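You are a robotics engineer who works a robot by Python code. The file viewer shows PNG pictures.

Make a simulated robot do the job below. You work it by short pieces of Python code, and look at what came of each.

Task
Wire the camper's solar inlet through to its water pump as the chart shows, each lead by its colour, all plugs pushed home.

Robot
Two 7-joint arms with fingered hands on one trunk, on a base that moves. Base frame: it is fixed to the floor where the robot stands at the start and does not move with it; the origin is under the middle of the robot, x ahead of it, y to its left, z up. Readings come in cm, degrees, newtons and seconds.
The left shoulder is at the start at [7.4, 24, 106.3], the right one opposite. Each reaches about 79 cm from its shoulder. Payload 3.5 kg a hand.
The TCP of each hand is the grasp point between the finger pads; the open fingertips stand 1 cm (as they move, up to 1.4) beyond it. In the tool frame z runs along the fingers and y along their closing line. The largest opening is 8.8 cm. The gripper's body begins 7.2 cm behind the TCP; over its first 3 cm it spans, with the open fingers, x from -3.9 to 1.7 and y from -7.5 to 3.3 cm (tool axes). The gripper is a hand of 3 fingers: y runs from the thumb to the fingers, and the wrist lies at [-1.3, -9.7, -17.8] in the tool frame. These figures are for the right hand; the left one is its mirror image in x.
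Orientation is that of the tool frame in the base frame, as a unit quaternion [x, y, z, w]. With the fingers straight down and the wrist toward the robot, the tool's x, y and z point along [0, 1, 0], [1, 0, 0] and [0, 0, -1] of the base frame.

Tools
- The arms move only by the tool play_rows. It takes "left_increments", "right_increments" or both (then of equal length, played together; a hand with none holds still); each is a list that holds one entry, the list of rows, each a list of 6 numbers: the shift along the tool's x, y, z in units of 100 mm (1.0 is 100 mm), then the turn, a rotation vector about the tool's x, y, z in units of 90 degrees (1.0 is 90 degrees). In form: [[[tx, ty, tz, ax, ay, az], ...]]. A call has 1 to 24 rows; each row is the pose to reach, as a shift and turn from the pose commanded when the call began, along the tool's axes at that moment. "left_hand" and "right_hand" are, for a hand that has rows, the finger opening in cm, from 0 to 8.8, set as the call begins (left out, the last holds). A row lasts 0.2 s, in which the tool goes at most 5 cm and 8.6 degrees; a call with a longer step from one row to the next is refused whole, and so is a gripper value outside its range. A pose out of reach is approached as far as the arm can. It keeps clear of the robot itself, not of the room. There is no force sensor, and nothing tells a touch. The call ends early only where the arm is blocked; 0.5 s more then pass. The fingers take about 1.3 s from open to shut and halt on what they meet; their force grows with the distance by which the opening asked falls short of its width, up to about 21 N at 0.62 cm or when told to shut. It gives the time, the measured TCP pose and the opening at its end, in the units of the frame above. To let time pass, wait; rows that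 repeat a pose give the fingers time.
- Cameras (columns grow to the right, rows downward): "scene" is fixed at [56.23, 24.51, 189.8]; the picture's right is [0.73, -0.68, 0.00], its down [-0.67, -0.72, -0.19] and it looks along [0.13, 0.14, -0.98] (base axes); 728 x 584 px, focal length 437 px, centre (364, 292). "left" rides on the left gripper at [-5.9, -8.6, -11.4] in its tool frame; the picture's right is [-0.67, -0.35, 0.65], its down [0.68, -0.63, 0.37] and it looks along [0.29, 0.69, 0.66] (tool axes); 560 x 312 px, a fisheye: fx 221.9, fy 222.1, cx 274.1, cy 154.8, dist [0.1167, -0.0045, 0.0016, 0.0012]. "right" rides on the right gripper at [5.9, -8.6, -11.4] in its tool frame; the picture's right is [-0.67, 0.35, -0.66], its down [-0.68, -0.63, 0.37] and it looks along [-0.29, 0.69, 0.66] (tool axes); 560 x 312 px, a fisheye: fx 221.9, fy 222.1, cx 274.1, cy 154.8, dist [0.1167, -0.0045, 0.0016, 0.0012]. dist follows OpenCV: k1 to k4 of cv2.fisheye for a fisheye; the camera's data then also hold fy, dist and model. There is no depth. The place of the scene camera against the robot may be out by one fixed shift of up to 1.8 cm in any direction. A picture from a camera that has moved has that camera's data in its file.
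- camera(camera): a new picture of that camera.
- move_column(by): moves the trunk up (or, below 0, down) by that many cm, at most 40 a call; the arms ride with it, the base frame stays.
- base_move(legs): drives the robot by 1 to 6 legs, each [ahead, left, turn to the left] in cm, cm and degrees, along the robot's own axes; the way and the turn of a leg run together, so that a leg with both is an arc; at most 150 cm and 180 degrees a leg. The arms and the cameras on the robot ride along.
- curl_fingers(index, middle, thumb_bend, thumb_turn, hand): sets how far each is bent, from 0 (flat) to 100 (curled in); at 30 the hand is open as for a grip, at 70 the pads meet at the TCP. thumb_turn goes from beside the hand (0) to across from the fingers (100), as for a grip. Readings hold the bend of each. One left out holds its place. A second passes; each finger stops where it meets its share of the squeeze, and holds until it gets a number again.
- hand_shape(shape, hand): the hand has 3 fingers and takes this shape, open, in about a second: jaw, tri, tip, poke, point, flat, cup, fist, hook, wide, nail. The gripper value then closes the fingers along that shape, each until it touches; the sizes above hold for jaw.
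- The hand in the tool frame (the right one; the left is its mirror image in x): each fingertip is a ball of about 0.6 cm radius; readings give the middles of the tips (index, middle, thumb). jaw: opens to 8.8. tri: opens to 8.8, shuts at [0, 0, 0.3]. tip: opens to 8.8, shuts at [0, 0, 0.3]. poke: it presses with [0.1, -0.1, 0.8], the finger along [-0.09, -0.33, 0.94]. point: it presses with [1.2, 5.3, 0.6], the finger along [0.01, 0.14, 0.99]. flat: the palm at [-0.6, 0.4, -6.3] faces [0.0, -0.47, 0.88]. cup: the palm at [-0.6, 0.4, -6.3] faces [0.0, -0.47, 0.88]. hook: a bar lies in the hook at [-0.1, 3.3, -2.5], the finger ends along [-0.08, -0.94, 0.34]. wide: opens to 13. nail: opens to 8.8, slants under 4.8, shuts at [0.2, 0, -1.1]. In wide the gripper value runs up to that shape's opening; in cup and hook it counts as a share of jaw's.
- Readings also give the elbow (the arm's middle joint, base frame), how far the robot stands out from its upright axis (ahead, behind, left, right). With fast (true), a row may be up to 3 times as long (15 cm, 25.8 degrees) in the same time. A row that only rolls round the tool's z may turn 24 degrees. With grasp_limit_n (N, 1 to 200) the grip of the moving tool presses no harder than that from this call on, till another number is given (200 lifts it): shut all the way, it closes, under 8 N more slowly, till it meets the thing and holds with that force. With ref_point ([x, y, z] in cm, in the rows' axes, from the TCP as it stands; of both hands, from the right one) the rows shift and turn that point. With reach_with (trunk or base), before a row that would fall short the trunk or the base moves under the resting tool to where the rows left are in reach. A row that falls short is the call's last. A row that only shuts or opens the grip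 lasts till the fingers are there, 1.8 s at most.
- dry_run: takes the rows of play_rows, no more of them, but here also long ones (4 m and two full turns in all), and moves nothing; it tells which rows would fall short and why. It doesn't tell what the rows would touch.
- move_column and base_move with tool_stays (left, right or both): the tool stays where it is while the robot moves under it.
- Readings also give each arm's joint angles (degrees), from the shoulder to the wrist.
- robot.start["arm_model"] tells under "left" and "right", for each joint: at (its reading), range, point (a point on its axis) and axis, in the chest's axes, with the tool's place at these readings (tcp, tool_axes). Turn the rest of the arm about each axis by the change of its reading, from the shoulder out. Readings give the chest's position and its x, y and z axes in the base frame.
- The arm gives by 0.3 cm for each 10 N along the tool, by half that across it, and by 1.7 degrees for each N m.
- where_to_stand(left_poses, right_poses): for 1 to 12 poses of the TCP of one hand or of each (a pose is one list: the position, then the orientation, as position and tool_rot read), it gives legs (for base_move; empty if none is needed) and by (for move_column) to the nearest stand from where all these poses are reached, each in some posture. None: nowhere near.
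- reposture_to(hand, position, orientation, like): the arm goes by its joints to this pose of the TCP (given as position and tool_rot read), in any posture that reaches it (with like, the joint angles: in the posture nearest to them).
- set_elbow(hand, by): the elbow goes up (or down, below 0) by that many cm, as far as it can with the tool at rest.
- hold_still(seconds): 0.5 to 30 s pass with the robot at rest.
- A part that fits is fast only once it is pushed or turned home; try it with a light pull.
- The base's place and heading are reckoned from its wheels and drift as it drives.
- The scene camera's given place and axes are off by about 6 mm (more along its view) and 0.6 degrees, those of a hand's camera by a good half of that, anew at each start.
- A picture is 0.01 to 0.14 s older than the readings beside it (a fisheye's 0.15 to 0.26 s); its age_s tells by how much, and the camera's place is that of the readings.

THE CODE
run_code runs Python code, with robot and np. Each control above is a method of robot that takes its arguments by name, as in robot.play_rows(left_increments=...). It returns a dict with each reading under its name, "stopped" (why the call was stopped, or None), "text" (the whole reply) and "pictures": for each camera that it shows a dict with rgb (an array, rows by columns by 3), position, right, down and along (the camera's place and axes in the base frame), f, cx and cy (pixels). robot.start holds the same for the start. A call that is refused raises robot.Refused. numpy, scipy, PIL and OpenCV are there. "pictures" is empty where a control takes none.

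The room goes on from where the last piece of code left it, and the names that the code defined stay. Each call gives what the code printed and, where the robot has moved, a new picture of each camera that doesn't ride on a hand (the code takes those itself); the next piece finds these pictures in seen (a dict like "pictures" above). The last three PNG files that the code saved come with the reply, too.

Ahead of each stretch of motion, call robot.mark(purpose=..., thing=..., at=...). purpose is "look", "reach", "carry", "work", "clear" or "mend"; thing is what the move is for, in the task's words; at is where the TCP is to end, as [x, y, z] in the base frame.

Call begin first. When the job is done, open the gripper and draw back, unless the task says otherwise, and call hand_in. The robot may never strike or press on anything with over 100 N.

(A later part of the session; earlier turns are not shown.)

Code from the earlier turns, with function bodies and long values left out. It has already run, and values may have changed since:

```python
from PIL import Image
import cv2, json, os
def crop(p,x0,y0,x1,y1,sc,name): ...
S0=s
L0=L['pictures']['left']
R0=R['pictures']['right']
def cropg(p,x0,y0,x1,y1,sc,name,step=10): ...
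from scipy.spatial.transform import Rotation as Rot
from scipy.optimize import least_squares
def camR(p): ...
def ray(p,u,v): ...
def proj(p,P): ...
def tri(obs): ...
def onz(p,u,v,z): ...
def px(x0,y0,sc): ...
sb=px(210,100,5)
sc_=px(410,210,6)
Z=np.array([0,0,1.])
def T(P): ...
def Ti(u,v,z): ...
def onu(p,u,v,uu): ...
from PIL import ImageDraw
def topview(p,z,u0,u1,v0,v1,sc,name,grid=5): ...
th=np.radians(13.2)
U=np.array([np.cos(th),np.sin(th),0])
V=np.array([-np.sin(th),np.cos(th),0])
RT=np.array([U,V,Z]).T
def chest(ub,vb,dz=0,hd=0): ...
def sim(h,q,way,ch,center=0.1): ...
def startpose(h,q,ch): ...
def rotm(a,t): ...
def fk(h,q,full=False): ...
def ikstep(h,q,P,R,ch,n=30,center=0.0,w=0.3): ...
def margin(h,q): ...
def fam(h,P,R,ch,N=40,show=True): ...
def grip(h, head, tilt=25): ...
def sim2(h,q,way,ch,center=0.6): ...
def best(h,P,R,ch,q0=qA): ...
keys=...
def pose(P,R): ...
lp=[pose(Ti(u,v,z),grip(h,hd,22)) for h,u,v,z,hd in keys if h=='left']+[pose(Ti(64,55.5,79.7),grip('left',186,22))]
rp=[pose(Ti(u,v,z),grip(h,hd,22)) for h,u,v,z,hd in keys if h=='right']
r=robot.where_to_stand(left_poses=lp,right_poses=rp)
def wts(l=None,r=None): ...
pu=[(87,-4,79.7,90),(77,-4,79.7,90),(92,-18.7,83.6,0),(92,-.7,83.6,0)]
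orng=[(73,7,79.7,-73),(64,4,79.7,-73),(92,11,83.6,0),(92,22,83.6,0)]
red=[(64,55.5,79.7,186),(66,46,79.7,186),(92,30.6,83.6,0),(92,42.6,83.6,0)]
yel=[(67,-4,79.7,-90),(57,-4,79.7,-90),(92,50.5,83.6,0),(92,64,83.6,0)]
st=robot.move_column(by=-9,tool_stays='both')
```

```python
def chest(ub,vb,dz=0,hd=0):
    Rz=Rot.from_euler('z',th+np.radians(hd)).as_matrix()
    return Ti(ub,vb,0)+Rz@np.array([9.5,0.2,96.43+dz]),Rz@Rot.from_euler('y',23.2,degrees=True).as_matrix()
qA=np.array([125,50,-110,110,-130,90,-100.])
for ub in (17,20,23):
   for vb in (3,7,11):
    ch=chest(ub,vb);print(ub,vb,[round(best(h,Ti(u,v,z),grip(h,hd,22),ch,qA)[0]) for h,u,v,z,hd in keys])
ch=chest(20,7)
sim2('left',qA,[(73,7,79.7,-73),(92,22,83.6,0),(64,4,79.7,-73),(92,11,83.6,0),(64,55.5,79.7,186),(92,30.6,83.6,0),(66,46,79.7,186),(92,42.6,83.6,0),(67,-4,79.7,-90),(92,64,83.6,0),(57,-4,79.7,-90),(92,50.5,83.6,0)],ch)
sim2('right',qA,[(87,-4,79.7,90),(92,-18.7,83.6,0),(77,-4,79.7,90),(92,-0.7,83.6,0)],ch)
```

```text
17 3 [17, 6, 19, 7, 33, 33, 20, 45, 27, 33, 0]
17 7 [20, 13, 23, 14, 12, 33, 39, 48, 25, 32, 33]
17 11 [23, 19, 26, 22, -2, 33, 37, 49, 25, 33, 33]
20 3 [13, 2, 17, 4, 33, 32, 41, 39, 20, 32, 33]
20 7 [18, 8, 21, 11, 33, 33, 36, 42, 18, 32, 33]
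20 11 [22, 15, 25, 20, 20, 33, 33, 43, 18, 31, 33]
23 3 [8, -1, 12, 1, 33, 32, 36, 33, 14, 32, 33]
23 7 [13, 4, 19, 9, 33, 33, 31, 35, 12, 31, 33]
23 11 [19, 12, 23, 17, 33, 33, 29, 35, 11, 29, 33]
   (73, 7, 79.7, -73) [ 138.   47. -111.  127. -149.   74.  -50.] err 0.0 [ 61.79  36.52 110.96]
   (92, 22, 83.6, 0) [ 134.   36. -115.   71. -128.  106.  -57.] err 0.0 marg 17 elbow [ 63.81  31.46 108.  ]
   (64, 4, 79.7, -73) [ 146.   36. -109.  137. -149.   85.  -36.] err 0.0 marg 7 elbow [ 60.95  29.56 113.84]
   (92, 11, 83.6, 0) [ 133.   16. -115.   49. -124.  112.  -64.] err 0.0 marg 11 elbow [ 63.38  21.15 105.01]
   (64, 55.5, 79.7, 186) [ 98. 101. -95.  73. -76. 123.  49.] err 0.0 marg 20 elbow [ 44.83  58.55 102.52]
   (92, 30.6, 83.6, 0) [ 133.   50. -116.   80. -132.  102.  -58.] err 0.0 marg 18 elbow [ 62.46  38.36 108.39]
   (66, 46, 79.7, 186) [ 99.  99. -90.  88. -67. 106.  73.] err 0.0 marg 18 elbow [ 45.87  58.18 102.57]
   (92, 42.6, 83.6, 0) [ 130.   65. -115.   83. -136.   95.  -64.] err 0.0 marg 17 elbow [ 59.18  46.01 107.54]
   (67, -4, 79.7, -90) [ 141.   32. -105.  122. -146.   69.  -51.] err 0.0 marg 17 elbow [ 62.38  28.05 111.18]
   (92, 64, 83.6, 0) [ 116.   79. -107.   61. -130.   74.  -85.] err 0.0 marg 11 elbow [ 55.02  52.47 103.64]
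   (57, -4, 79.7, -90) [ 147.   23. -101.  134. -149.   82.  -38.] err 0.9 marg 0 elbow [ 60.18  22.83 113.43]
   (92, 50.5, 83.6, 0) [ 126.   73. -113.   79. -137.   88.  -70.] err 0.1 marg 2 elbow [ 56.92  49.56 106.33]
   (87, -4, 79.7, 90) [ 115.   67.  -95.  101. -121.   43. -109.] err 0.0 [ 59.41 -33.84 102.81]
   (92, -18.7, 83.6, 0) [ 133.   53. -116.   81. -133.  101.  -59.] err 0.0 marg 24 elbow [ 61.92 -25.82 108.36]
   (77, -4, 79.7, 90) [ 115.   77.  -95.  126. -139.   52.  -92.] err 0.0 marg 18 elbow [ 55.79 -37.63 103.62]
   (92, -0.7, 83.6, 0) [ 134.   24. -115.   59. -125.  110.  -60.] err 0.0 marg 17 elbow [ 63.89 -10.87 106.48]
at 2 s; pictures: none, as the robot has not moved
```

```python
D=Ti(20,9,0)[:2]-np.array([-0.42,-0.07]);turn=13.4
a=np.radians(turn/2-0.2);leg=np.array([[np.cos(a),np.sin(a)],[-np.sin(a),np.cos(a)]])@D/np.sinc(np.radians(turn/2)/np.pi)
print(leg)
st=robot.base_move(legs=[[float(leg[0]),float(leg[1]),turn]]);print(st['text'])
L1=robot.camera(camera='left')['pictures']['left'];R1=robot.camera(camera='right')['pictures']['right']
crop(L1,0,0,560,312,2.5,'l.png');crop(R1,0,0,560,312,2.5,'r.png')
```

```text
[19.28 11.32]
time: 4.4
left_position: [43.52, 63.74, 97.16]
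left_tool_rot: [0.618, 0.786, 0.0, 0.001]
left_opening: 8.77
left_shape: jaw
left_bend: [30.0, 30.0, 30.0, 97.0]
left_fingertips: [[-0.49, 4.97, 0.14], [0.88, 4.98, 0.3], [0.02, -4.97, 0.15]]
left_joint angles: [-30.6, 81.6, 97.1, 126.7, 139.0, -112.5, 63.5]
left_elbow: [11.02, 67.91, 97.71]
right_position: [63.93, 19.57, 97.95]
right_tool_rot: [0.617, 0.787, -0.001, 0.0]
right_opening: 8.74
right_shape: jaw
right_bend: [30.0, 30.0, 30.0, 97.0]
right_fingertips: [[0.46, 4.87, 0.21], [-0.9, 5.06, 0.31], [-0.06, -5.02, 0.06]]
right_joint angles: [153.0, 63.3, -86.6, 124.8, -116.5, 102.4, -117.9]
right_elbow: [59.08, -12.56, 117.36]
trunk travel left (down, up): [-6.3, 39.2]
robot x, y, heading: [17.92, 14.14, 13.9]
stands out: [52.7, 26.5, 60.7, 41.6]
chest position: [26.37, 16.41, 96.21]
chest axes: [[0.8929, 0.218, -0.3939], [-0.2376, 0.9714, -0.001], [0.3824, 0.0945, 0.9191]]
at 4 s; pictures: scene, l.png, r.png
```

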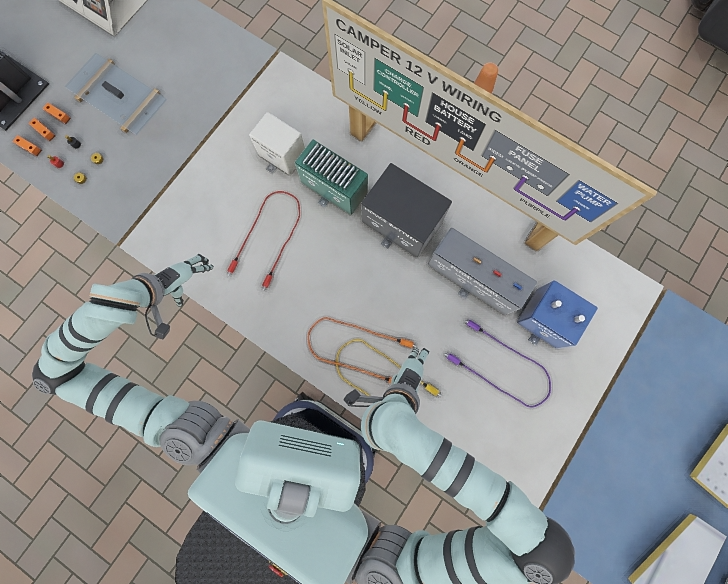

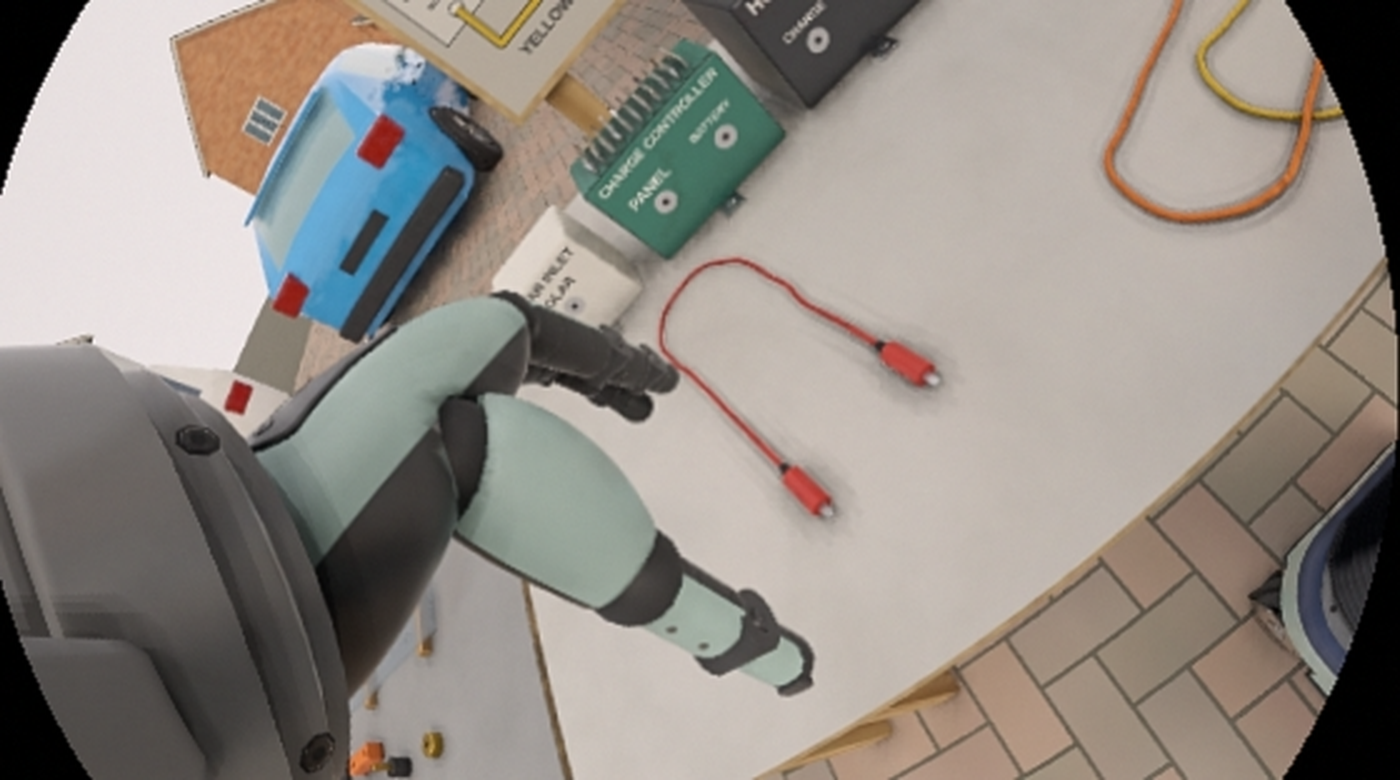

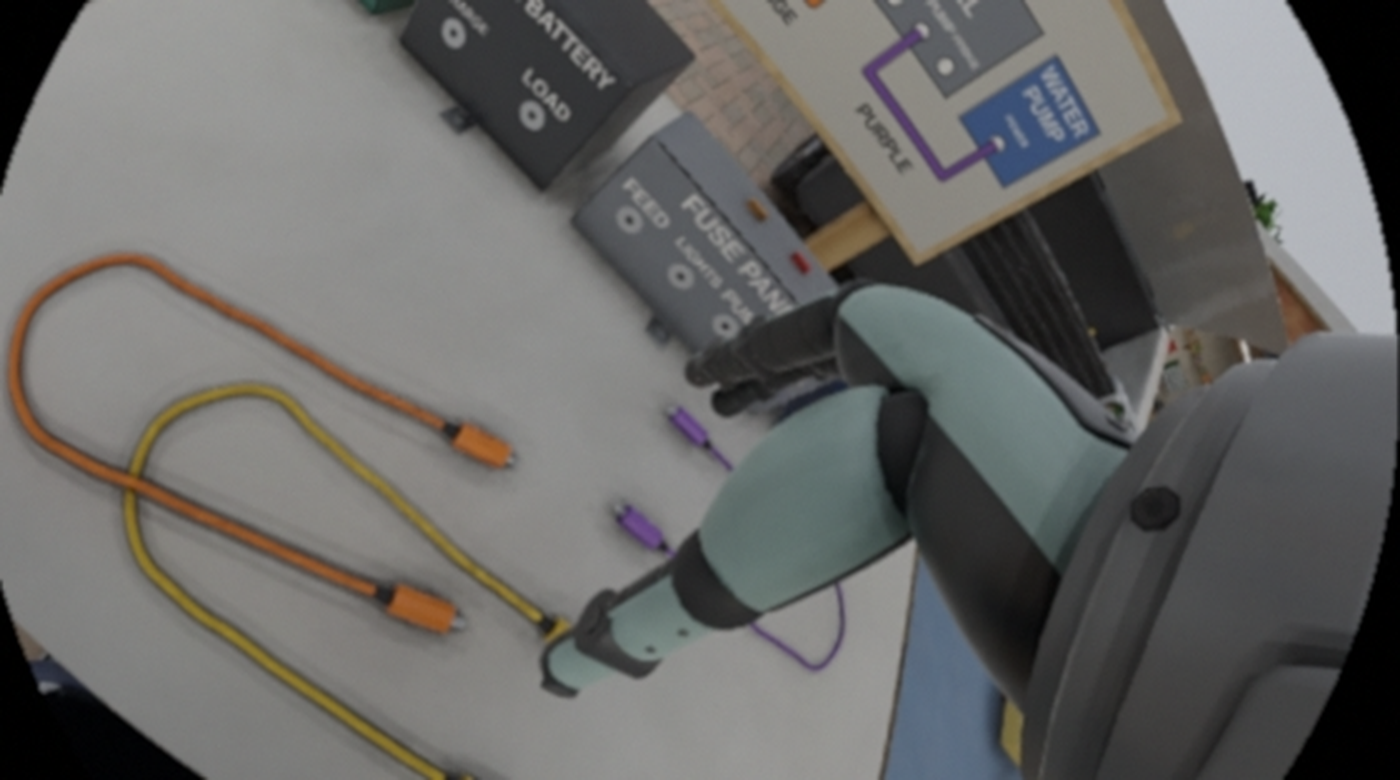

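```python
from scipy.interpolate import CubicSpline,PchipInterpolator
from scipy.ndimage import map_coordinates,gaussian_filter,gaussian_filter1d
def faceview(p,uu,v0,v1,z0,z1,sc):
    zs=np.arange(z1,z0,-1/sc);vs=np.arange(v1,v0,-1/sc)
    vv,zz=np.meshgrid(vs,zs);P=uu*U+vv[...,None]*V+zz[...,None]*Z
    q=proj(p,P).astype(np.float32)
    im=Image.fromarray(cv2.remap(p['rgb'],q[...,0],q[...,1],cv2.INTER_CUBIC));d=ImageDraw.Draw(im,'RGBA')
    for z in np.arange(np.ceil(z0),z1,1): d.line([(0,(z1-z)*sc),(6,(z1-z)*sc)],fill=(255,0,255));d.text((8,(z1-z)*sc-5),f'{z:g}',fill=(255,0,255))
    for v in np.arange(np.ceil(v0),v1,1): d.line([((v1-v)*sc,0),((v1-v)*sc,6)],fill=(255,0,255));d.text(((v1-v)*sc-5,8),f'{v:g}',fill=(255,0,255))
    return im
def stack(ims,name,horiz=False):
    if horiz:
        o=Image.new('RGB',(sum(i.width for i in ims),max(i.height for i in ims)));x=0
        for i in ims:o.paste(i,(x,0));x+=i.width
    else:
        o=Image.new('RGB',(max(i.width for i in ims),sum(i.height for i in ims)));y=0
        for i in ims:o.paste(i,(0,y));y+=i.height
    o.save(name)
stack([faceview(L1,93.8,26,68,76,92,32),faceview(R1,93.8,-6,36,76,92,32)],'a.png')
def cur(h): return np.array(st[h+'_position']),Rot.from_quat(st[h+'_tool_rot']).as_matrix()
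def par(h,P=None,R=None):
    if P is None: P,R=cur(h)
    sg=-1 if h=='left' else 1
    y=RT.T@R[:,1];x=RT.T@R[:,0]*sg
    return np.r_[T(P),np.degrees(np.arctan2(x[1],x[0])),np.degrees(np.arcsin(x[2]))]
def rows_of(h,poses):
    P0,R0_=cur(h)
    return [[*map(float,R0_.T@(P-P0)/10),*map(float,Rot.from_matrix(R0_.T@R).as_rotvec()/(np.pi/2))] for P,R in poses]
def path(h,way,vmax=3.5,wmax=7.5,blend=0.12,head0=None):
    # way: list of (u,v,z,heading,tilt); smooth, eased path from the present pose
    p0=par(h);w=np.array(way,float)
    p0[3]+=360*round(((w[0,3] if head0 is None else head0)-p0[3])/360)
    W=np.vstack([p0,w]);dl=np.diff(W,axis=0)
    seg=np.maximum(np.linalg.norm(dl[:,:3],axis=1)/vmax,np.hypot(dl[:,3],dl[:,4])/wmax)+1e-6
    s=np.r_[0,np.cumsum(seg)];ss=np.linspace(0,s[-1],401)
    Wd=np.array([np.interp(ss,s,W[:,k]) for k in range(5)]).T
    if len(w)>1:
        sig=min(blend*400,400*min(seg)/s[-1]*0.5);pad=200
        ext=np.vstack([2*Wd[0]-Wd[pad:0:-1],Wd,2*Wd[-1]-Wd[-2:-pad-2:-1]]);Wd=gaussian_filter1d(ext,sig,axis=0)[pad:-pad]
    n=int(np.ceil(s[-1]))+2;vel=np.ones(n);vel[0]=vel[-1]=0.4
    if n>4: vel[1]=vel[-2]=0.8
    tt=np.cumsum(vel)/vel.sum()
    out=np.array([np.interp(tt,np.linspace(0,1,401),Wd[:,k]) for k in range(5)]).T
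    return out
def poses_of(h,ps): return [(Ti(*p[:3]),grip(h,p[3],p[4])) for p in ps]
def short(h): print(h,'t',st['time'],'stopped',st['stopped'],par(h),'open',st[h+'_opening'],'q',st[h+'_joint angles'],'elbow',T(np.array(st[h+'_elbow'])))
def dry(h,way,**kw):
    ps=path(h,way,**kw);idx=np.unique(np.linspace(0,len(ps)-1,min(24,len(ps))).round().astype(int))
    r=robot.dry_run(**{h+'_increments':rows_of(h,poses_of(h,ps[idx]))});print(len(ps),r['text'])
def play(h,poses,hand=None,**kw):
    global st
    a={h+'_increments':rows_of(h,poses)}
    if hand is not None:a[h+'_hand']=hand
    st=robot.play_rows(**a,**kw);return st
def go(h,way,hand=None,lim=None,**kw):
    ps=poses_of(h,path(h,way,**kw));k=int(np.ceil(len(ps)/24))
    for i,ix in enumerate(np.array_split(np.arange(len(ps)),k)):
        play(h,[ps[j] for j in ix],hand if i==0 else None,**({'grasp_limit_n':lim} if lim else {}))
        if st['stopped']: print(st['text']);break
    short(h)
PICS={}
def snap(h,name,wait=True):
    import time
    if wait: time.sleep(0.3)
    r=robot.camera(camera=h);p=r['pictures'][h];p['hand']=h;p['tcp']=cur(h);p['tips']=st[h+'_fingertips'];PICS[name]=p;return p
for n,p,h in(('L1',L1,'left'),('R1',R1,'right')): p['hand']=h;p['tcp']=cur(h);PICS[n]=p
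print(par('left'),par('right'))
for k,uv in {'p_far':(688,425),'p_near':(641,526),'o_far':(482,445),'o_near':(421,609)}.items(): print(k,T(onz(R1,uv[0]/2.5-.5,uv[1]/2.5-.5,78.9)))
dry('right',[(86.5,-4,88,90,22),(86.5,-4,79.7,90,22),(86.5,-4,86,90,22),(84,-18.7,85,0,22),(92,-18.7,83.6,0,22),(84,-18.7,88,0,22),(77,-4,86,90,22),(77,-4,79.7,90,22),(77,-4,85,90,22),(92,-.7,83.6,0,22)])
```

```text
[ 56.93  52.12  97.16 -89.55   0.09] [66.71  4.45 97.95 90.61 -0.07]
p_far [87.14 -4.36 78.9 ]
p_near [77.17 -4.79 78.9 ]
o_far [73.86  7.03 78.9 ]
o_near [64.26  4.15 78.9 ]
Traceback (most recent call last):
  File "code16", line 70, in <module>
    dry('right',[(86.5,-4,88,90,22),(86.5,-4,79.7,90,22),(86.5,-4,86,90,22),(84,-18.7,85,0,22),(92,-18.7,83.6,0,22),(84,-18.7,88,0,22),(77,-4,86,90,22),(77,-4,79.7,90,22),(77,-4,85,90,22),(92,-.7,83.6,0,22)])
    ~~~^^^^^^^^^^^^^^^^^^^^^^^^^^^^^^^^^^^^^^^^^^^^^^^^^^^^^^^^^^^^^^^^^^^^^^^^^^^^^^^^^^^^^^^^^^^^^^^^^^^^^^^^^^^^^^^^^^^^^^^^^^^^^^^^^^^^^^^^^^^^^^^^^^^^^^^^^^^^^^^^^^^^^^^^^^^^^^^^^^^^^^^^^^^^^^^^^^^^^^^^^
  File "code16", line 50, in dry
    r=robot.dry_run(**{h+'_increments':rows_of(h,poses_of(h,ps[idx]))});print(len(ps),r['text'])
Refused: increments must be a list of 1 entries
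at 4 s; pictures: a.png
```

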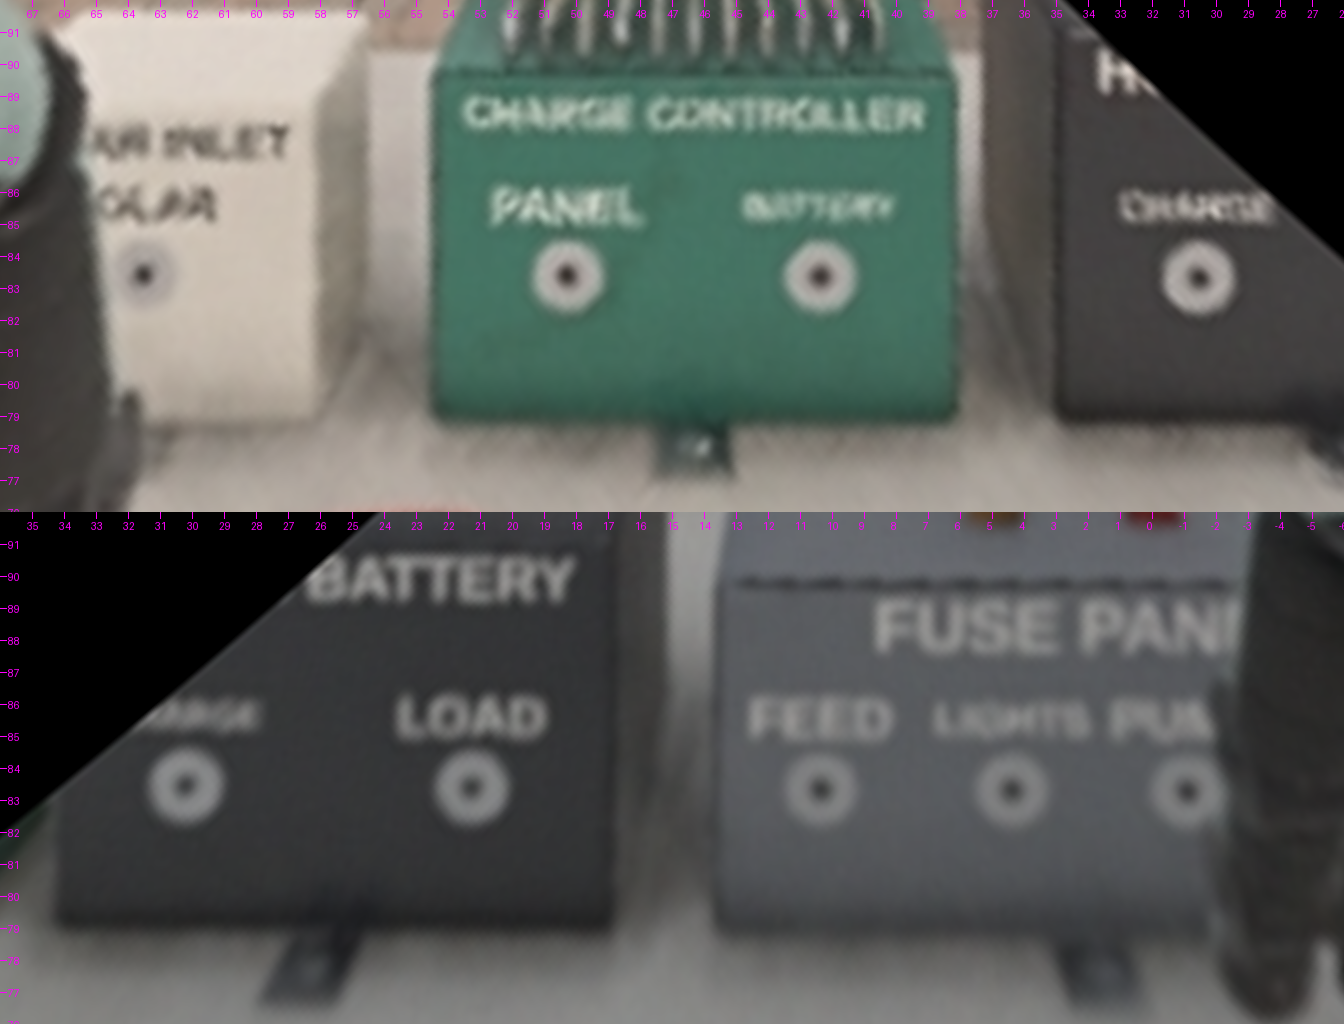

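```python
def rows_of(h,poses):
    P0,R0_=cur(h)
    return [[[*map(float,R0_.T@(P-P0)/10),*map(float,Rot.from_matrix(R0_.T@R).as_rotvec()/(np.pi/2))] for P,R in poses]]
dry('right',[(86.5,-4,88,90,22),(86.5,-4,79.7,90,22),(86.5,-4,86,90,22),(84,-18.7,85,0,22),(92,-18.7,83.6,0,22),(84,-18.7,88,0,22),(77,-4,86,90,22),(77,-4,79.7,90,22),(77,-4,85,90,22),(92,-.7,83.6,0,22)])
print(path('right',[(86.8,-4.5,86,90,22)]))
```

```text
58 every row is in reach
right fingertips at the last pose, as now bent (base frame): [[91.3, 15.6, 83.7], [90.1, 15.2, 83.1], [88.6, 25.1, 83.7]]
[[67.67  4.03 97.38 90.58  0.98]
 [69.58  3.18 96.24 90.52  3.08]
 [71.97  2.11 94.82 90.45  5.71]
 [74.36  1.04 93.4  90.38  8.34]
 [76.75 -0.02 91.97 90.3  10.96]
 [79.15 -1.09 90.55 90.23 13.59]
 [81.54 -2.15 89.13 90.16 16.22]
 [83.93 -3.22 87.71 90.09 18.85]
 [85.84 -4.07 86.57 90.03 20.95]
 [86.8  -4.5  86.   90.   22.  ]]
at 4 s; pictures: scene
```

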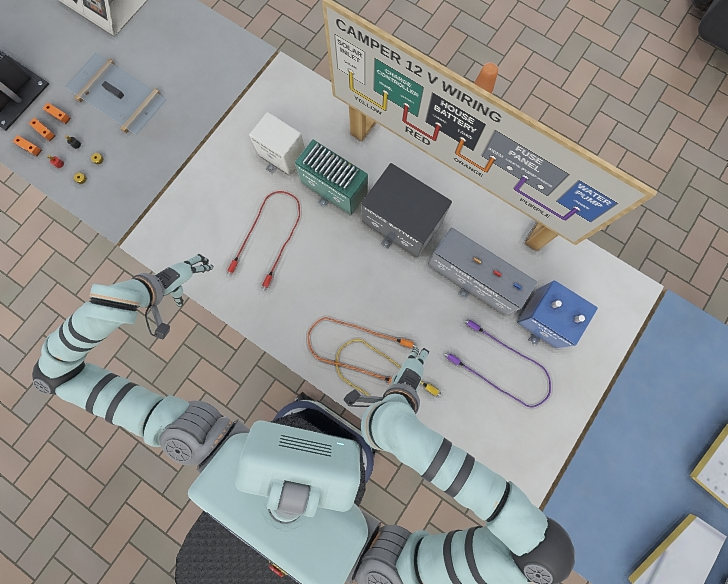

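```python
robot.mark(purpose='reach',thing='purple lead, far plug',at=Ti(87,-4.6,80).tolist())
go('right',[(86.5,-4.6,85.5,90,22)],hand=4.0)
p=snap('right','R2');crop(p,0,0,560,312,2.5,'r.png');print(st['right_fingertips'])
```

```text
right t 7.5 stopped None [86.52 -4.54 85.62 89.78 21.92] open 4.01 q [115.6, 75.0, -85.1, 103.4, -116.0, 56.0, -123.6] elbow [ 57.26 -33.76 103.73]
[[0.54, 2.55, 0.22], [-0.98, 2.57, 0.24], [0.09, -2.63, 0.25]]
at 8 s; pictures: scene, r.png
```

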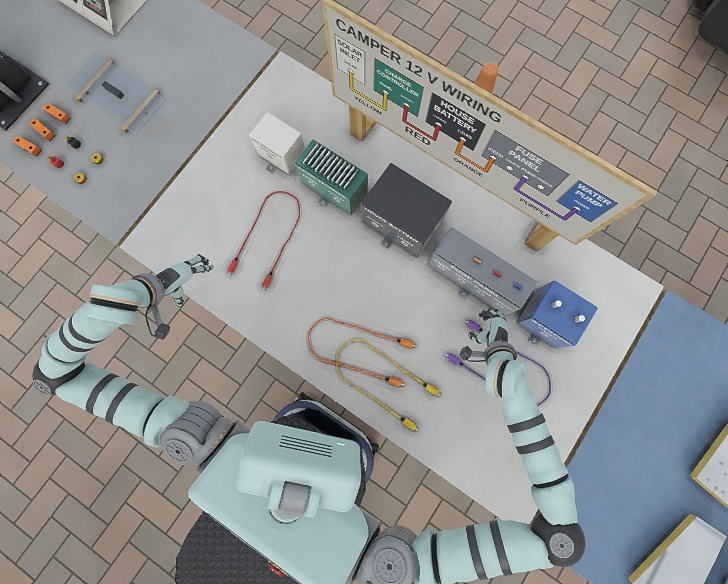

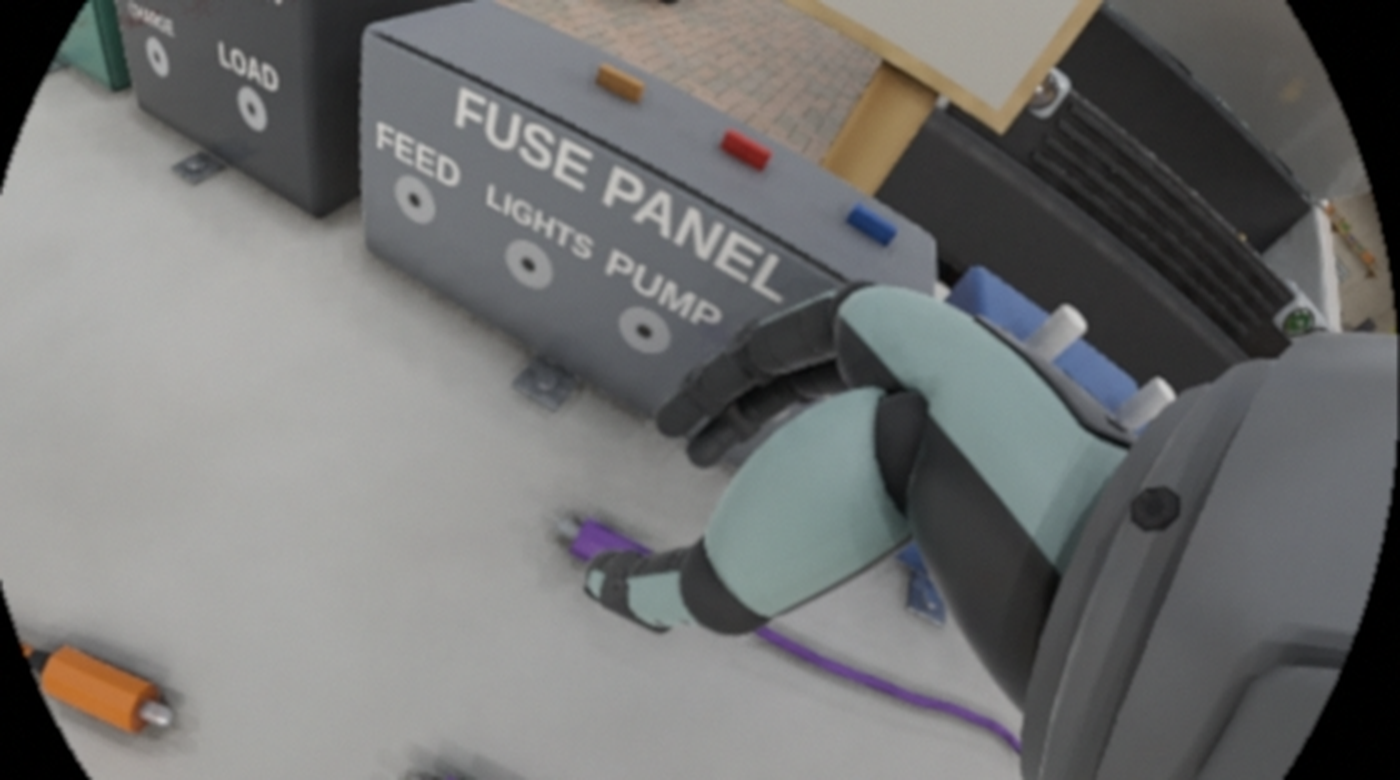

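```python
PICS['S0']=S0;PICS['L0']=L0;PICS['R0']=R0
s0=robot.start
L0['hand']='left';R0['hand']='right'
L0['tcp']=(np.array(s0['left_position']),Rot.from_quat(s0['left_tool_rot']).as_matrix());R0['tcp']=(np.array(s0['right_position']),Rot.from_quat(s0['right_tool_rot']).as_matrix())
SV={'SOLAR':63.5,'PANEL':50.3,'BATTERY':42.4,'CHARGE':30.4,'LOAD':21.4,'FEED':10.4,'LIGHTS':4.5,'PUMP':-1.1,'FRIDGE':-6.8,'POWER':-19.0}
def ringfit(p,v,z=83.3,uu=93.8,search=1.0,blur=None,mask=None,rr=1.13,rh=0.36):
    g=p['rgb'].astype(float).mean(2)
    def sample(v,z,r,a):
        P=uu*U+(v+r*np.cos(a))[...,None]*V+(z+r*np.sin(a))[...,None]*Z;q=proj(p,P)
        return map_coordinates(g,[q[...,1],q[...,0]],order=1,mode='nearest')
    a=np.linspace(0,2*np.pi,24,endpoint=False);bst=(-1e9,)
    for dv in np.arange(-search,search+.01,0.1):
        for dz in np.arange(-search,search+.01,0.1):
            A=sample(v+dv,z+dz,0.75,a);sc=A.mean()-A.std()-0.5*sample(v+dv,z+dz,0.12,a).mean()-0.5*sample(v+dv,z+dz,1.4,a).mean()
            if sc>bst[0]:bst=(sc,v+dv,z+dz)
    _,v,z=bst
    c=proj(p,Ti(uu,v,z));e=proj(p,uu*U+(v+1.45*np.cos(a))[:,None]*V+(z+1.45*np.sin(a))[:,None]*Z)
    x0,y0=np.floor(e.min(0)-3).astype(int);x1,y1=np.ceil(e.max(0)+3).astype(int)
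    x0=max(x0,0);y0=max(y0,0);x1=min(x1,g.shape[1]);y1=min(y1,g.shape[0]);K=4
    xs=x0-0.5+(np.arange((x1-x0)*K)+.5)/K;ys=y0-0.5+(np.arange((y1-y0)*K)+.5)/K
    X,Y=np.meshgrid(xs,ys);o,d=rays(p,X,Y);P=o+d*((uu-o@U)/(d@U))[...,None];Vv=P@V;Zz=P[...,2]
    ds=lambda A:A.reshape(y1-y0,K,x1-x0,K).mean((1,3))
    m=ds(np.hypot(Vv-v,Zz-z))<1.42
    if mask is not None: m&=mask[y0:y1,x0:x1]
    obs=g[y0:y1,x0:x1][m]
    def res(x,full=False):
        r=np.hypot(Vv-x[0],Zz-x[1]);s=lambda t:1/(1+np.exp(np.clip((r-t)/0.02,-30,30)))
        B=np.stack([np.ones(m.sum()),ds(gaussian_filter(s(x[2]),x[4]*K))[m],ds(gaussian_filter(s(x[3]),x[4]*K))[m]],1)
        co=np.linalg.lstsq(B,obs,rcond=None)[0];return np.r_[B@co-obs,(x[2]-rr)*30,(x[3]-rh)*60]
    so=least_squares(res,[v,z,rr,rh,0.7],diff_step=None,x_scale=[.1,.1,.1,.1,.3],bounds=([v-.5,z-.5,.8,.2,.3],[v+.5,z+.5,1.4,.6,1.6]),loss='soft_l1',f_scale=6)
    return proj(p,Ti(uu,so.x[0],so.x[1])),so.x,np.std(so.fun)
def rays(p,u,v):
    if p.get('model')=='fisheye':
        x=(u-p['cx'])/p['f'];y=(v-p['cy'])/p['fy'];td=np.maximum(np.hypot(x,y),1e-9);t=td.copy();k=p['dist']
        for _ in range(12):
            t-=(t*(1+k[0]*t**2+k[1]*t**4+k[2]*t**6+k[3]*t**8)-td)/(1+3*k[0]*t**2+5*k[1]*t**4+7*k[2]*t**6+9*k[3]*t**8)
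        d=np.stack([np.sin(t)*x/td,np.sin(t)*y/td,np.cos(t)],-1)
    else: d=np.stack([(u-p['cx'])/p['f'],(v-p['cy'])/p['f'],np.ones_like(u)],-1)
    return np.array(p['position']),d@camR(p).T
OBS={}
def addring(n,names,**kw):
    for k in names:
        q,x,e=ringfit(PICS[n],SV[k],**kw);OBS[(n,k)]=q;print(n,k,q,x,'%.1f'%e)
addring('L1',['SOLAR','PANEL','BATTERY','CHARGE']);addring('R1',['CHARGE','LOAD','FEED','LIGHTS']);addring('R2',['CHARGE','LOAD','FEED','LIGHTS','PUMP'])
addring('L0',['CHARGE','LOAD','FEED','LIGHTS','PUMP']);addring('R0',['FRIDGE','POWER'])
def cimg(p,x0,y0,x1,y1,sc):
    cropg(p,x0,y0,x1,y1,sc,'/tmp/_t.png');return Image.open('/tmp/_t.png').copy()
R2=PICS['R2']
stack([cimg(R2,5,250,80,305,10),cimg(R2,210,195,280,250,10)],'a.png',True)
stack([cimg(R1,170,160,215,195,10),cimg(R1,235,155,295,230,10),cimg(R1,145,225,195,260,10)],'b.png',True)
```

```text
L1 SOLAR [229.4  122.03] [63.53 83.43  0.93  0.3   0.35] 14.1
L1 PANEL [265.84  80.26] [50.28 83.41  1.09  0.31  0.45] 4.0
L1 BATTERY [289.8   54.17] [42.37 83.37  1.1   0.34  0.47] 3.2
L1 CHARGE [326.79  15.58] [30.55 83.33  1.11  0.33  0.49] 4.0
R1 CHARGE [180.94  12.81] [30.2  83.47  1.14  0.31  0.81] 1.5
R1 LOAD [212.35  45.73] [21.26 83.41  1.13  0.33  0.79] 1.7
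R1 FEED [251.31  87.61] [10.36 83.35  1.12  0.34  0.76] 1.4
R1 LIGHTS [271.82 110.14] [ 4.39 83.32  1.12  0.34  0.73] 1.5
R2 CHARGE [62.4 22.3] [29.44 83.72  1.11  0.34  0.76] 2.6
R2 LOAD [100.28  43.14] [20.76 83.64  1.1   0.33  0.74] 2.7
R2 FEED [165.33  79.52] [10.12 83.54  1.09  0.31  0.78] 2.0
R2 LIGHTS [210.89 105.35] [ 4.27 83.5   1.09  0.31  0.76] 2.5
R2 PUMP [257.06 131.83] [-1.09 83.46  1.1   0.31  0.81] 4.0
L0 CHARGE [227.95  96.73] [30.39 83.24  1.12  0.34  0.54] 5.0
L0 LOAD [246.27  70.06] [21.48 83.22  1.12  0.34  0.53] 3.7
L0 FEED [269.1  38.4] [10.57 83.2   1.09  0.35  0.45] 2.9
L0 LIGHTS [281.38  21.99] [ 4.62 83.2   1.1   0.28  0.75] 2.6
L0 PUMP [292.44   7.56] [-0.84 83.2   1.11  0.34  0.59] 3.9
R0 FRIDGE [243.76  15.08] [-6.62 83.42  1.12  0.34  0.7 ] 2.3
R0 POWER [279.28  47.2 ] [-19.04  83.4    1.15   0.35   0.76] 1.4
at 8 s; pictures: a.png, _t.png, b.png
```

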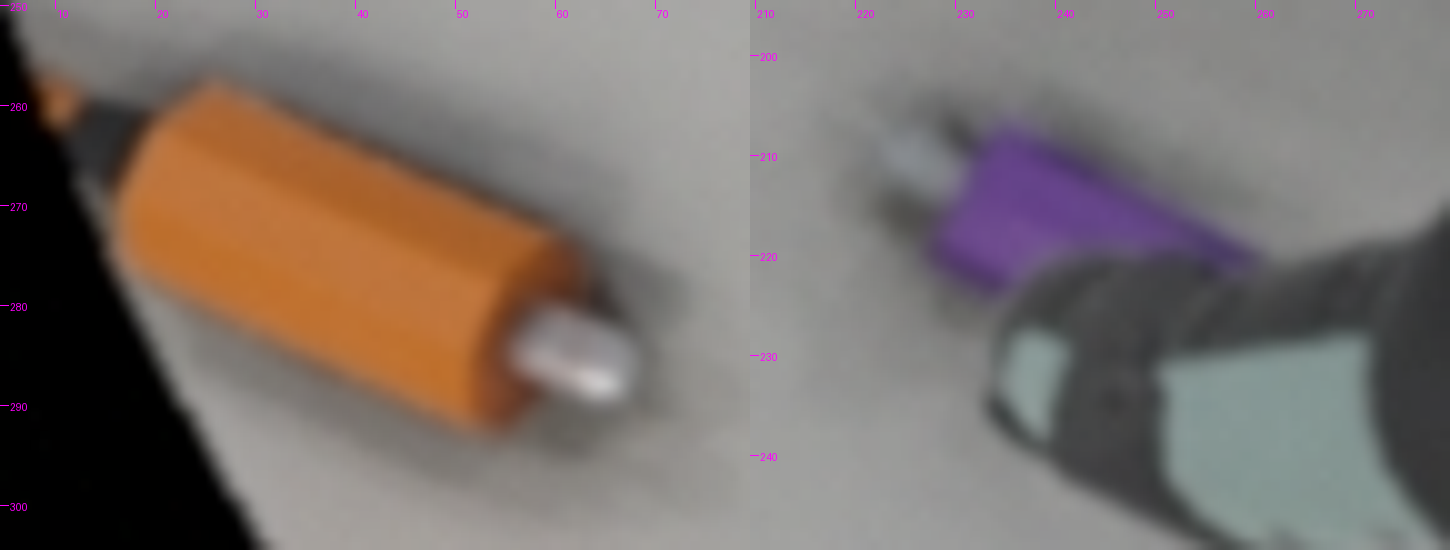

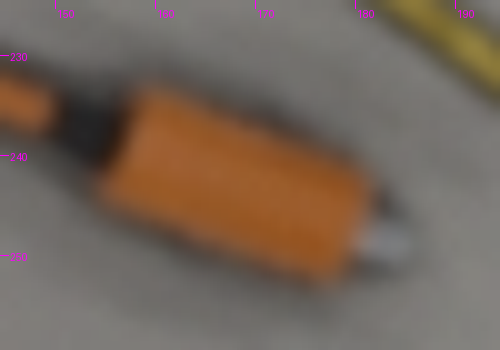

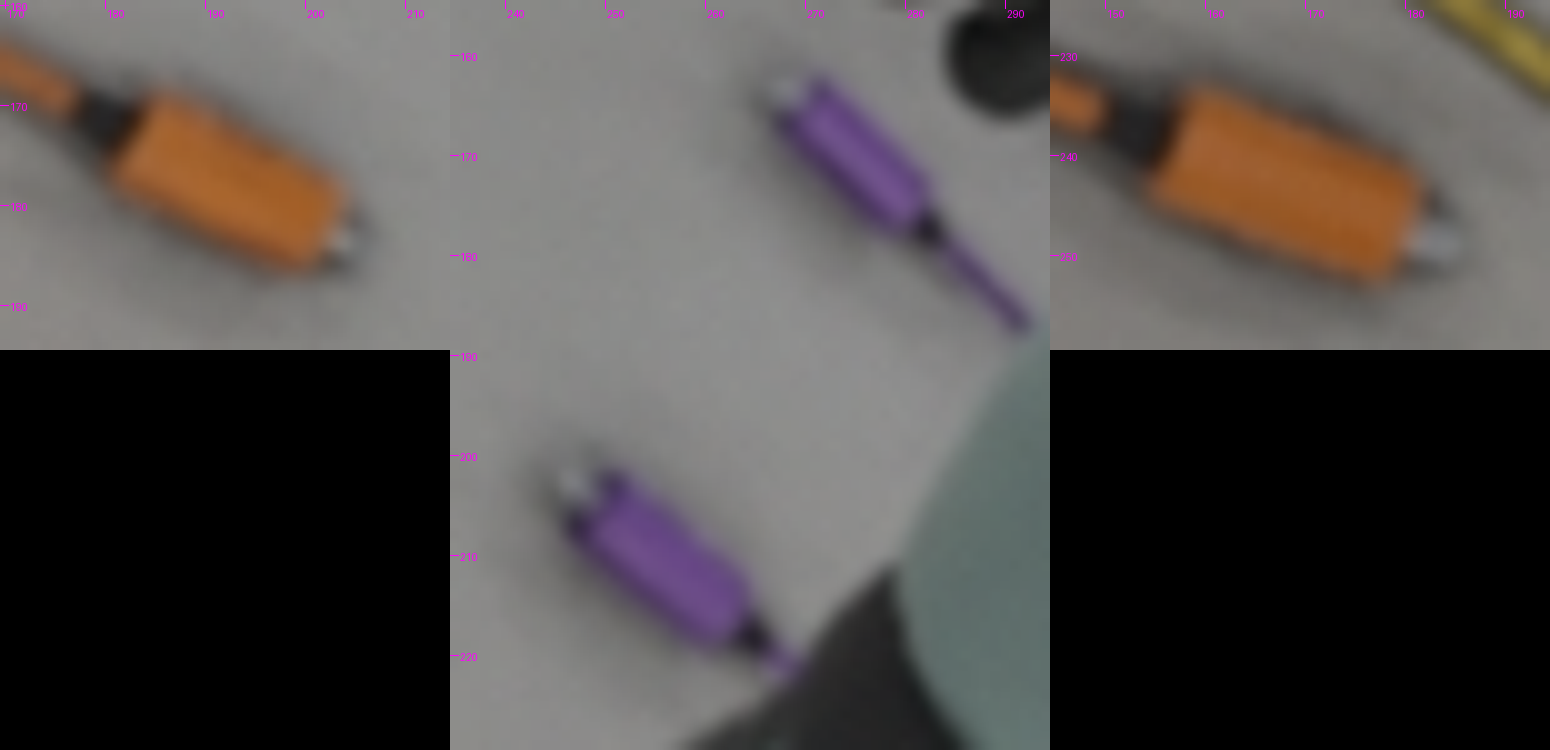

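```python
# plug silhouette model
def chroma(p,col):
    g=p['rgb'].astype(float);R_,G_,B_=g[...,0],g[...,1],g[...,2]
    if col=='purple': return (R_+B_)/2-G_
    if col=='orange': return R_-B_
    if col=='yellow': return (R_+G_)/2-B_
    if col=='red': return R_-(G_+B_)/2
def blob(p,col,P,hd):
    # centroid of the plug body near the predicted place
    c=chroma(p,col);d=Ti(np.cos(np.radians(hd)),np.sin(np.radians(hd)),0)
    q=proj(p,P);rad=np.linalg.norm(proj(p,P+2.2*d)-q)+4
    Y,X=np.mgrid[:c.shape[0],:c.shape[1]];m=np.hypot(X-q[0],Y-q[1])<rad*1.3
    bg=np.median(c[m&(c<np.percentile(c[m],50))]);top=np.percentile(c[m],95);w=np.clip(((c-bg)/(top-bg)-0.2)/0.5,0,1)*m
    n,lab,stt,cen=cv2.connectedComponentsWithStats((w>0.5).astype(np.uint8));k=1+np.argmax(stt[1:,4])
    mm=cv2.dilate((lab==k).astype(np.uint8),np.ones((3,3)));w=w*mm
    return np.array([(w*X).sum(),(w*Y).sum()])/w.sum()
PL={'o_far':('orange',73.7,7.1,-73),'o_near':('orange',64.1,4.2,-73),'y_far':('yellow',67.6,-4.2,-90),'y_near':('yellow',57.7,-4.2,-90),'p_far':('purple',86.9,-4.3,90),'p_near':('purple',77,-4.6,90),'r_l':('red',64.2,55.5,186),'r_r':('red',66.2,45.8,186)}
vis={'S0':list(PL),'L0':['o_far','o_near','y_far','y_near','p_far','p_near'],'R0':['o_far','o_near','y_far','y_near','p_far','p_near'],'R1':['o_far','o_near','p_far','p_near'],'L1':['r_l','r_r'],'R2':['o_far']}
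for n,ks in vis.items():
    for k in ks:
        col,u,v,hd=PL[k];OBS[(n,k)]=blob(PICS[n],col,Ti(u,v,79.4),hd)
for k,uv in {'SOLAR':sb(303,283),'PANEL':sb(508,417),'BATTERY':sb(633,498),'CHARGE':sb(827,624),'LOAD':sb(973,718),'FEED':sc_(190,347),'LIGHTS':sc_(311,425),'PUMP':sc_(425,499),'FRIDGE':sc_(540,575),'POWER':sc_(806,745)}.items(): OBS[('S0',k)]=np.array(uv)
def corr(p,m,dp=np.zeros(6),base=None):
    q=dict(p);C=camR(p);pos=np.array(p['position'])
    if 'hand' in p:
        P,R=p['tcp'];pos=pos+R@m[:3];C=R@rotv(m[3:])@R.T@C
        D=rotv(dp[3:]);pos=P+D@(pos-P)+dp[:3];C=D@C
    else: pos=pos+m[:3];C=rotv(m[3:])@C
    if base is not None:
        D=rotv([0,0,base[2]]);pos=D@pos+np.r_[base[:2],0];C=D@C
    q.update(position=pos,right=C[:,0],down=C[:,1],along=C[:,2]);return q
def rotv(v):
    v=np.radians(v);t=np.linalg.norm(v);return rotm(v/t,t) if t>1e-12 else np.eye(3)
CAL={}
TIPOBS=[]
def BA(sp=0.05,sr=0.08,verbose=True):
    pics=sorted({n for n,k in OBS});hp=[n for n in pics if 'hand' in PICS[n]];pls=sorted({k for n,k in OBS if k in PL})
    spec=[('left',np.zeros(6),[.3]*3+[.35]*3),('right',np.zeros(6),[.3]*3+[.35]*3),('scene',np.zeros(6),[1.5]*3+[.7]*3),('base',np.zeros(3),[.5,.5,.5]),('plane',np.array([93.6,0,83.4]),[2,2,2]),('zp',np.array([-3.7]),[.3])]
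    spec+=[(k,np.array([SV[k],0,0]),[2,.03,.02]) for k in SV]+[(k,np.array([*PL[k][1:3],0]),[3,3,.05]) for k in pls]+[(n,np.zeros(6),[sp]*3+[sr]*3) for n in hp]
    x0=np.concatenate([s[1] for s in spec]);sg=np.concatenate([s[2] for s in spec]);ix={};i=0
    for s in spec: ix[s[0]]=slice(i,i+len(s[1]));i+=len(s[1])
    def LM(x,k):
        a=x[ix[k]];pl=x[ix['plane']]
        if k in SV: return Ti(pl[0]-np.radians(pl[1])*(a[0]-20)+a[1],a[0],pl[2]+a[2])
        return Ti(a[0],a[1],pl[2]+x[ix['zp']][0]+a[2])
    def cam(x,n):
        p=PICS[n]
        return corr(p,x[ix[p['hand']]],x[ix[n]],x[ix['base']] if n in('L0','R0') else None) if 'hand' in p else corr(p,x[ix['scene']])
    by={n:[k for m,k in OBS if m==n] for n in pics}
    def resid(x):
        lm={k:LM(x,k) for k in list(SV)+pls};out=[]
        for n in pics:
            e=proj(cam(x,n),np.array([lm[k] for k in by[n]]))-np.array([OBS[n,k] for k in by[n]])
            out.append((e/np.array([(0.2 if k in SV and n!='S0' else 0.45) for k in by[n]])[:,None]).ravel())
        for n,Pt,uv in TIPOBS:
            p=PICS[n];out.append((proj(corr(p,x[ix[p['hand']]]),p['tcp'][0]+p['tcp'][1]@Pt)-uv)/0.8)
        return np.concatenate(out+[(x-x0)/sg])
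    so=least_squares(resid,x0,x_scale=sg,loss='soft_l1',f_scale=2.5);x=so.x;sd=np.sqrt(np.diag(np.linalg.inv(so.jac.T@so.jac)))
    for k in ix: CAL[k]=x[ix[k]]
    CAL['lm']={k:LM(x,k) for k in list(SV)+pls};CAL['cam']={n:cam(x,n) for n in pics}
    if verbose:
        for k in('left','right','scene','base','plane','zp'):print(k,x[ix[k]],'+-',sd[ix[k]])
        print({k:T(v).round(2).tolist() for k,v in CAL['lm'].items()})
        for n in pics: print(n,'rms %.2f'%np.sqrt(np.mean([(proj(cam(x,n),LM(x,k))-OBS[n,k])**2 for k in by[n]])),x[ix[n]] if n in hp else '')
BA()
```

```text
left [ 0.1  -0.31 -0.13 -0.12 -0.15 -0.09] +- [0.22 0.24 0.22 0.18 0.13 0.21]
right [-0.12  0.21 -0.25  0.19 -0.19 -0.24] +- [0.2  0.24 0.22 0.14 0.12 0.19]
scene [ 0.76  0.14  0.01  0.09 -0.08  0.39] +- [0.85 0.66 0.44 0.32 0.43 0.21]
base [ 0.04  0.22 -0.26] +- [0.16 0.22 0.15]
plane [94.31  0.1  83.22] +- [0.26 0.22 0.19]
zp [-4.19] +- [0.07]
{'SOLAR': [94.23, 63.9, 83.22], 'PANEL': [94.26, 50.45, 83.22], 'BATTERY': [94.27, 42.42, 83.22], 'CHARGE': [94.29, 30.4, 83.22], 'LOAD': [94.31, 21.36, 83.22], 'FEED': [94.32, 10.32, 83.22], 'LIGHTS': [94.34, 4.3, 83.22], 'PUMP': [94.35, -1.22, 83.22], 'FRIDGE': [94.36, -6.83, 83.22], 'POWER': [94.38, -19.36, 83.22], 'o_far': [74.06, 6.89, 79.03], 'o_near': [64.46, 3.94, 79.03], 'p_far': [87.41, -4.7, 79.03], 'p_near': [77.35, -5.06, 79.03], 'r_l': [65.03, 55.43, 79.03], 'r_r': [67.04, 45.65, 79.03], 'y_far': [67.99, -4.6, 79.03], 'y_near': [57.95, -4.49, 79.03]}
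L0 rms 0.08 [-0.01  0.    0.    0.   -0.   -0.  ]
L1 rms 0.03 [ 0.    0.    0.   -0.01 -0.01  0.  ]
R0 rms 0.12 [ 0.01  0.    0.01  0.02  0.01 -0.03]
R1 rms 0.12 [ 0.02  0.03 -0.    0.01 -0.01 -0.01]
R2 rms 0.09 [-0.03 -0.03 -0.01 -0.03 -0.01  0.05]
S0 rms 0.14
at 8 s; pictures: none, as the robot has not moved
```

```python
def cc(n):
    p=PICS[n];return CAL['cam'][n] if n in CAL['cam'] else corr(p,CAL[p['hand']])
def overlay(p,box,sc,curves):
    x0,y0,x1,y1=box;im=Image.fromarray(p['rgb'][y0:y1,x0:x1]).resize((int((x1-x0)*sc),int((y1-y0)*sc)),Image.BICUBIC);d=ImageDraw.Draw(im)
    for x in range((x0+9)//10*10,x1,10): X=(x-x0+0.5)*sc; d.line([(X,0),(X,8)],fill=(255,0,255)); d.text((X+2,8),str(x),fill=(255,0,255))
    for y in range((y0+9)//10*10,y1,10): Y=(y-y0+0.5)*sc; d.line([(0,Y),(8,Y)],fill=(255,0,255)); d.text((10,Y-4),str(y),fill=(255,0,255))
    for P,col in curves:
        q=(proj(p,P)-[x0,y0]+0.5)*sc;d.line([tuple(a) for a in q],fill=col,width=1)
    return im
def circ(C,n,r,N=33):
    n=n/np.linalg.norm(n);a=np.cross(n,[0.1,0.2,1]);a/=np.linalg.norm(a);b=np.cross(n,a);t=np.linspace(0,2*np.pi,N)[:,None]
    return C+r*(np.cos(t)*a+np.sin(t)*b)
def tipcurves(p,tips):
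    P,R=p['tcp'];return [(circ(P+R@np.array(t),P+R@np.array(t)-p['position'],0.6),(0,255,0)) for t in tips]
PICS['R1']['tips']=robot.start['right_fingertips'];PICS['L1']['tips']=robot.start['left_fingertips']
stack([overlay(cc('R2'),(220,140,310,260),6,tipcurves(cc('R2'),R2['tips'])),overlay(cc('R1'),(205,130,310,290),4.5,tipcurves(cc('R1'),R1['tips'])),overlay(cc('L1'),(235,130,340,290),4.5,tipcurves(cc('L1'),L1['tips']))],'a.png',True)
```

```text
at 8 s; pictures: a.png
```

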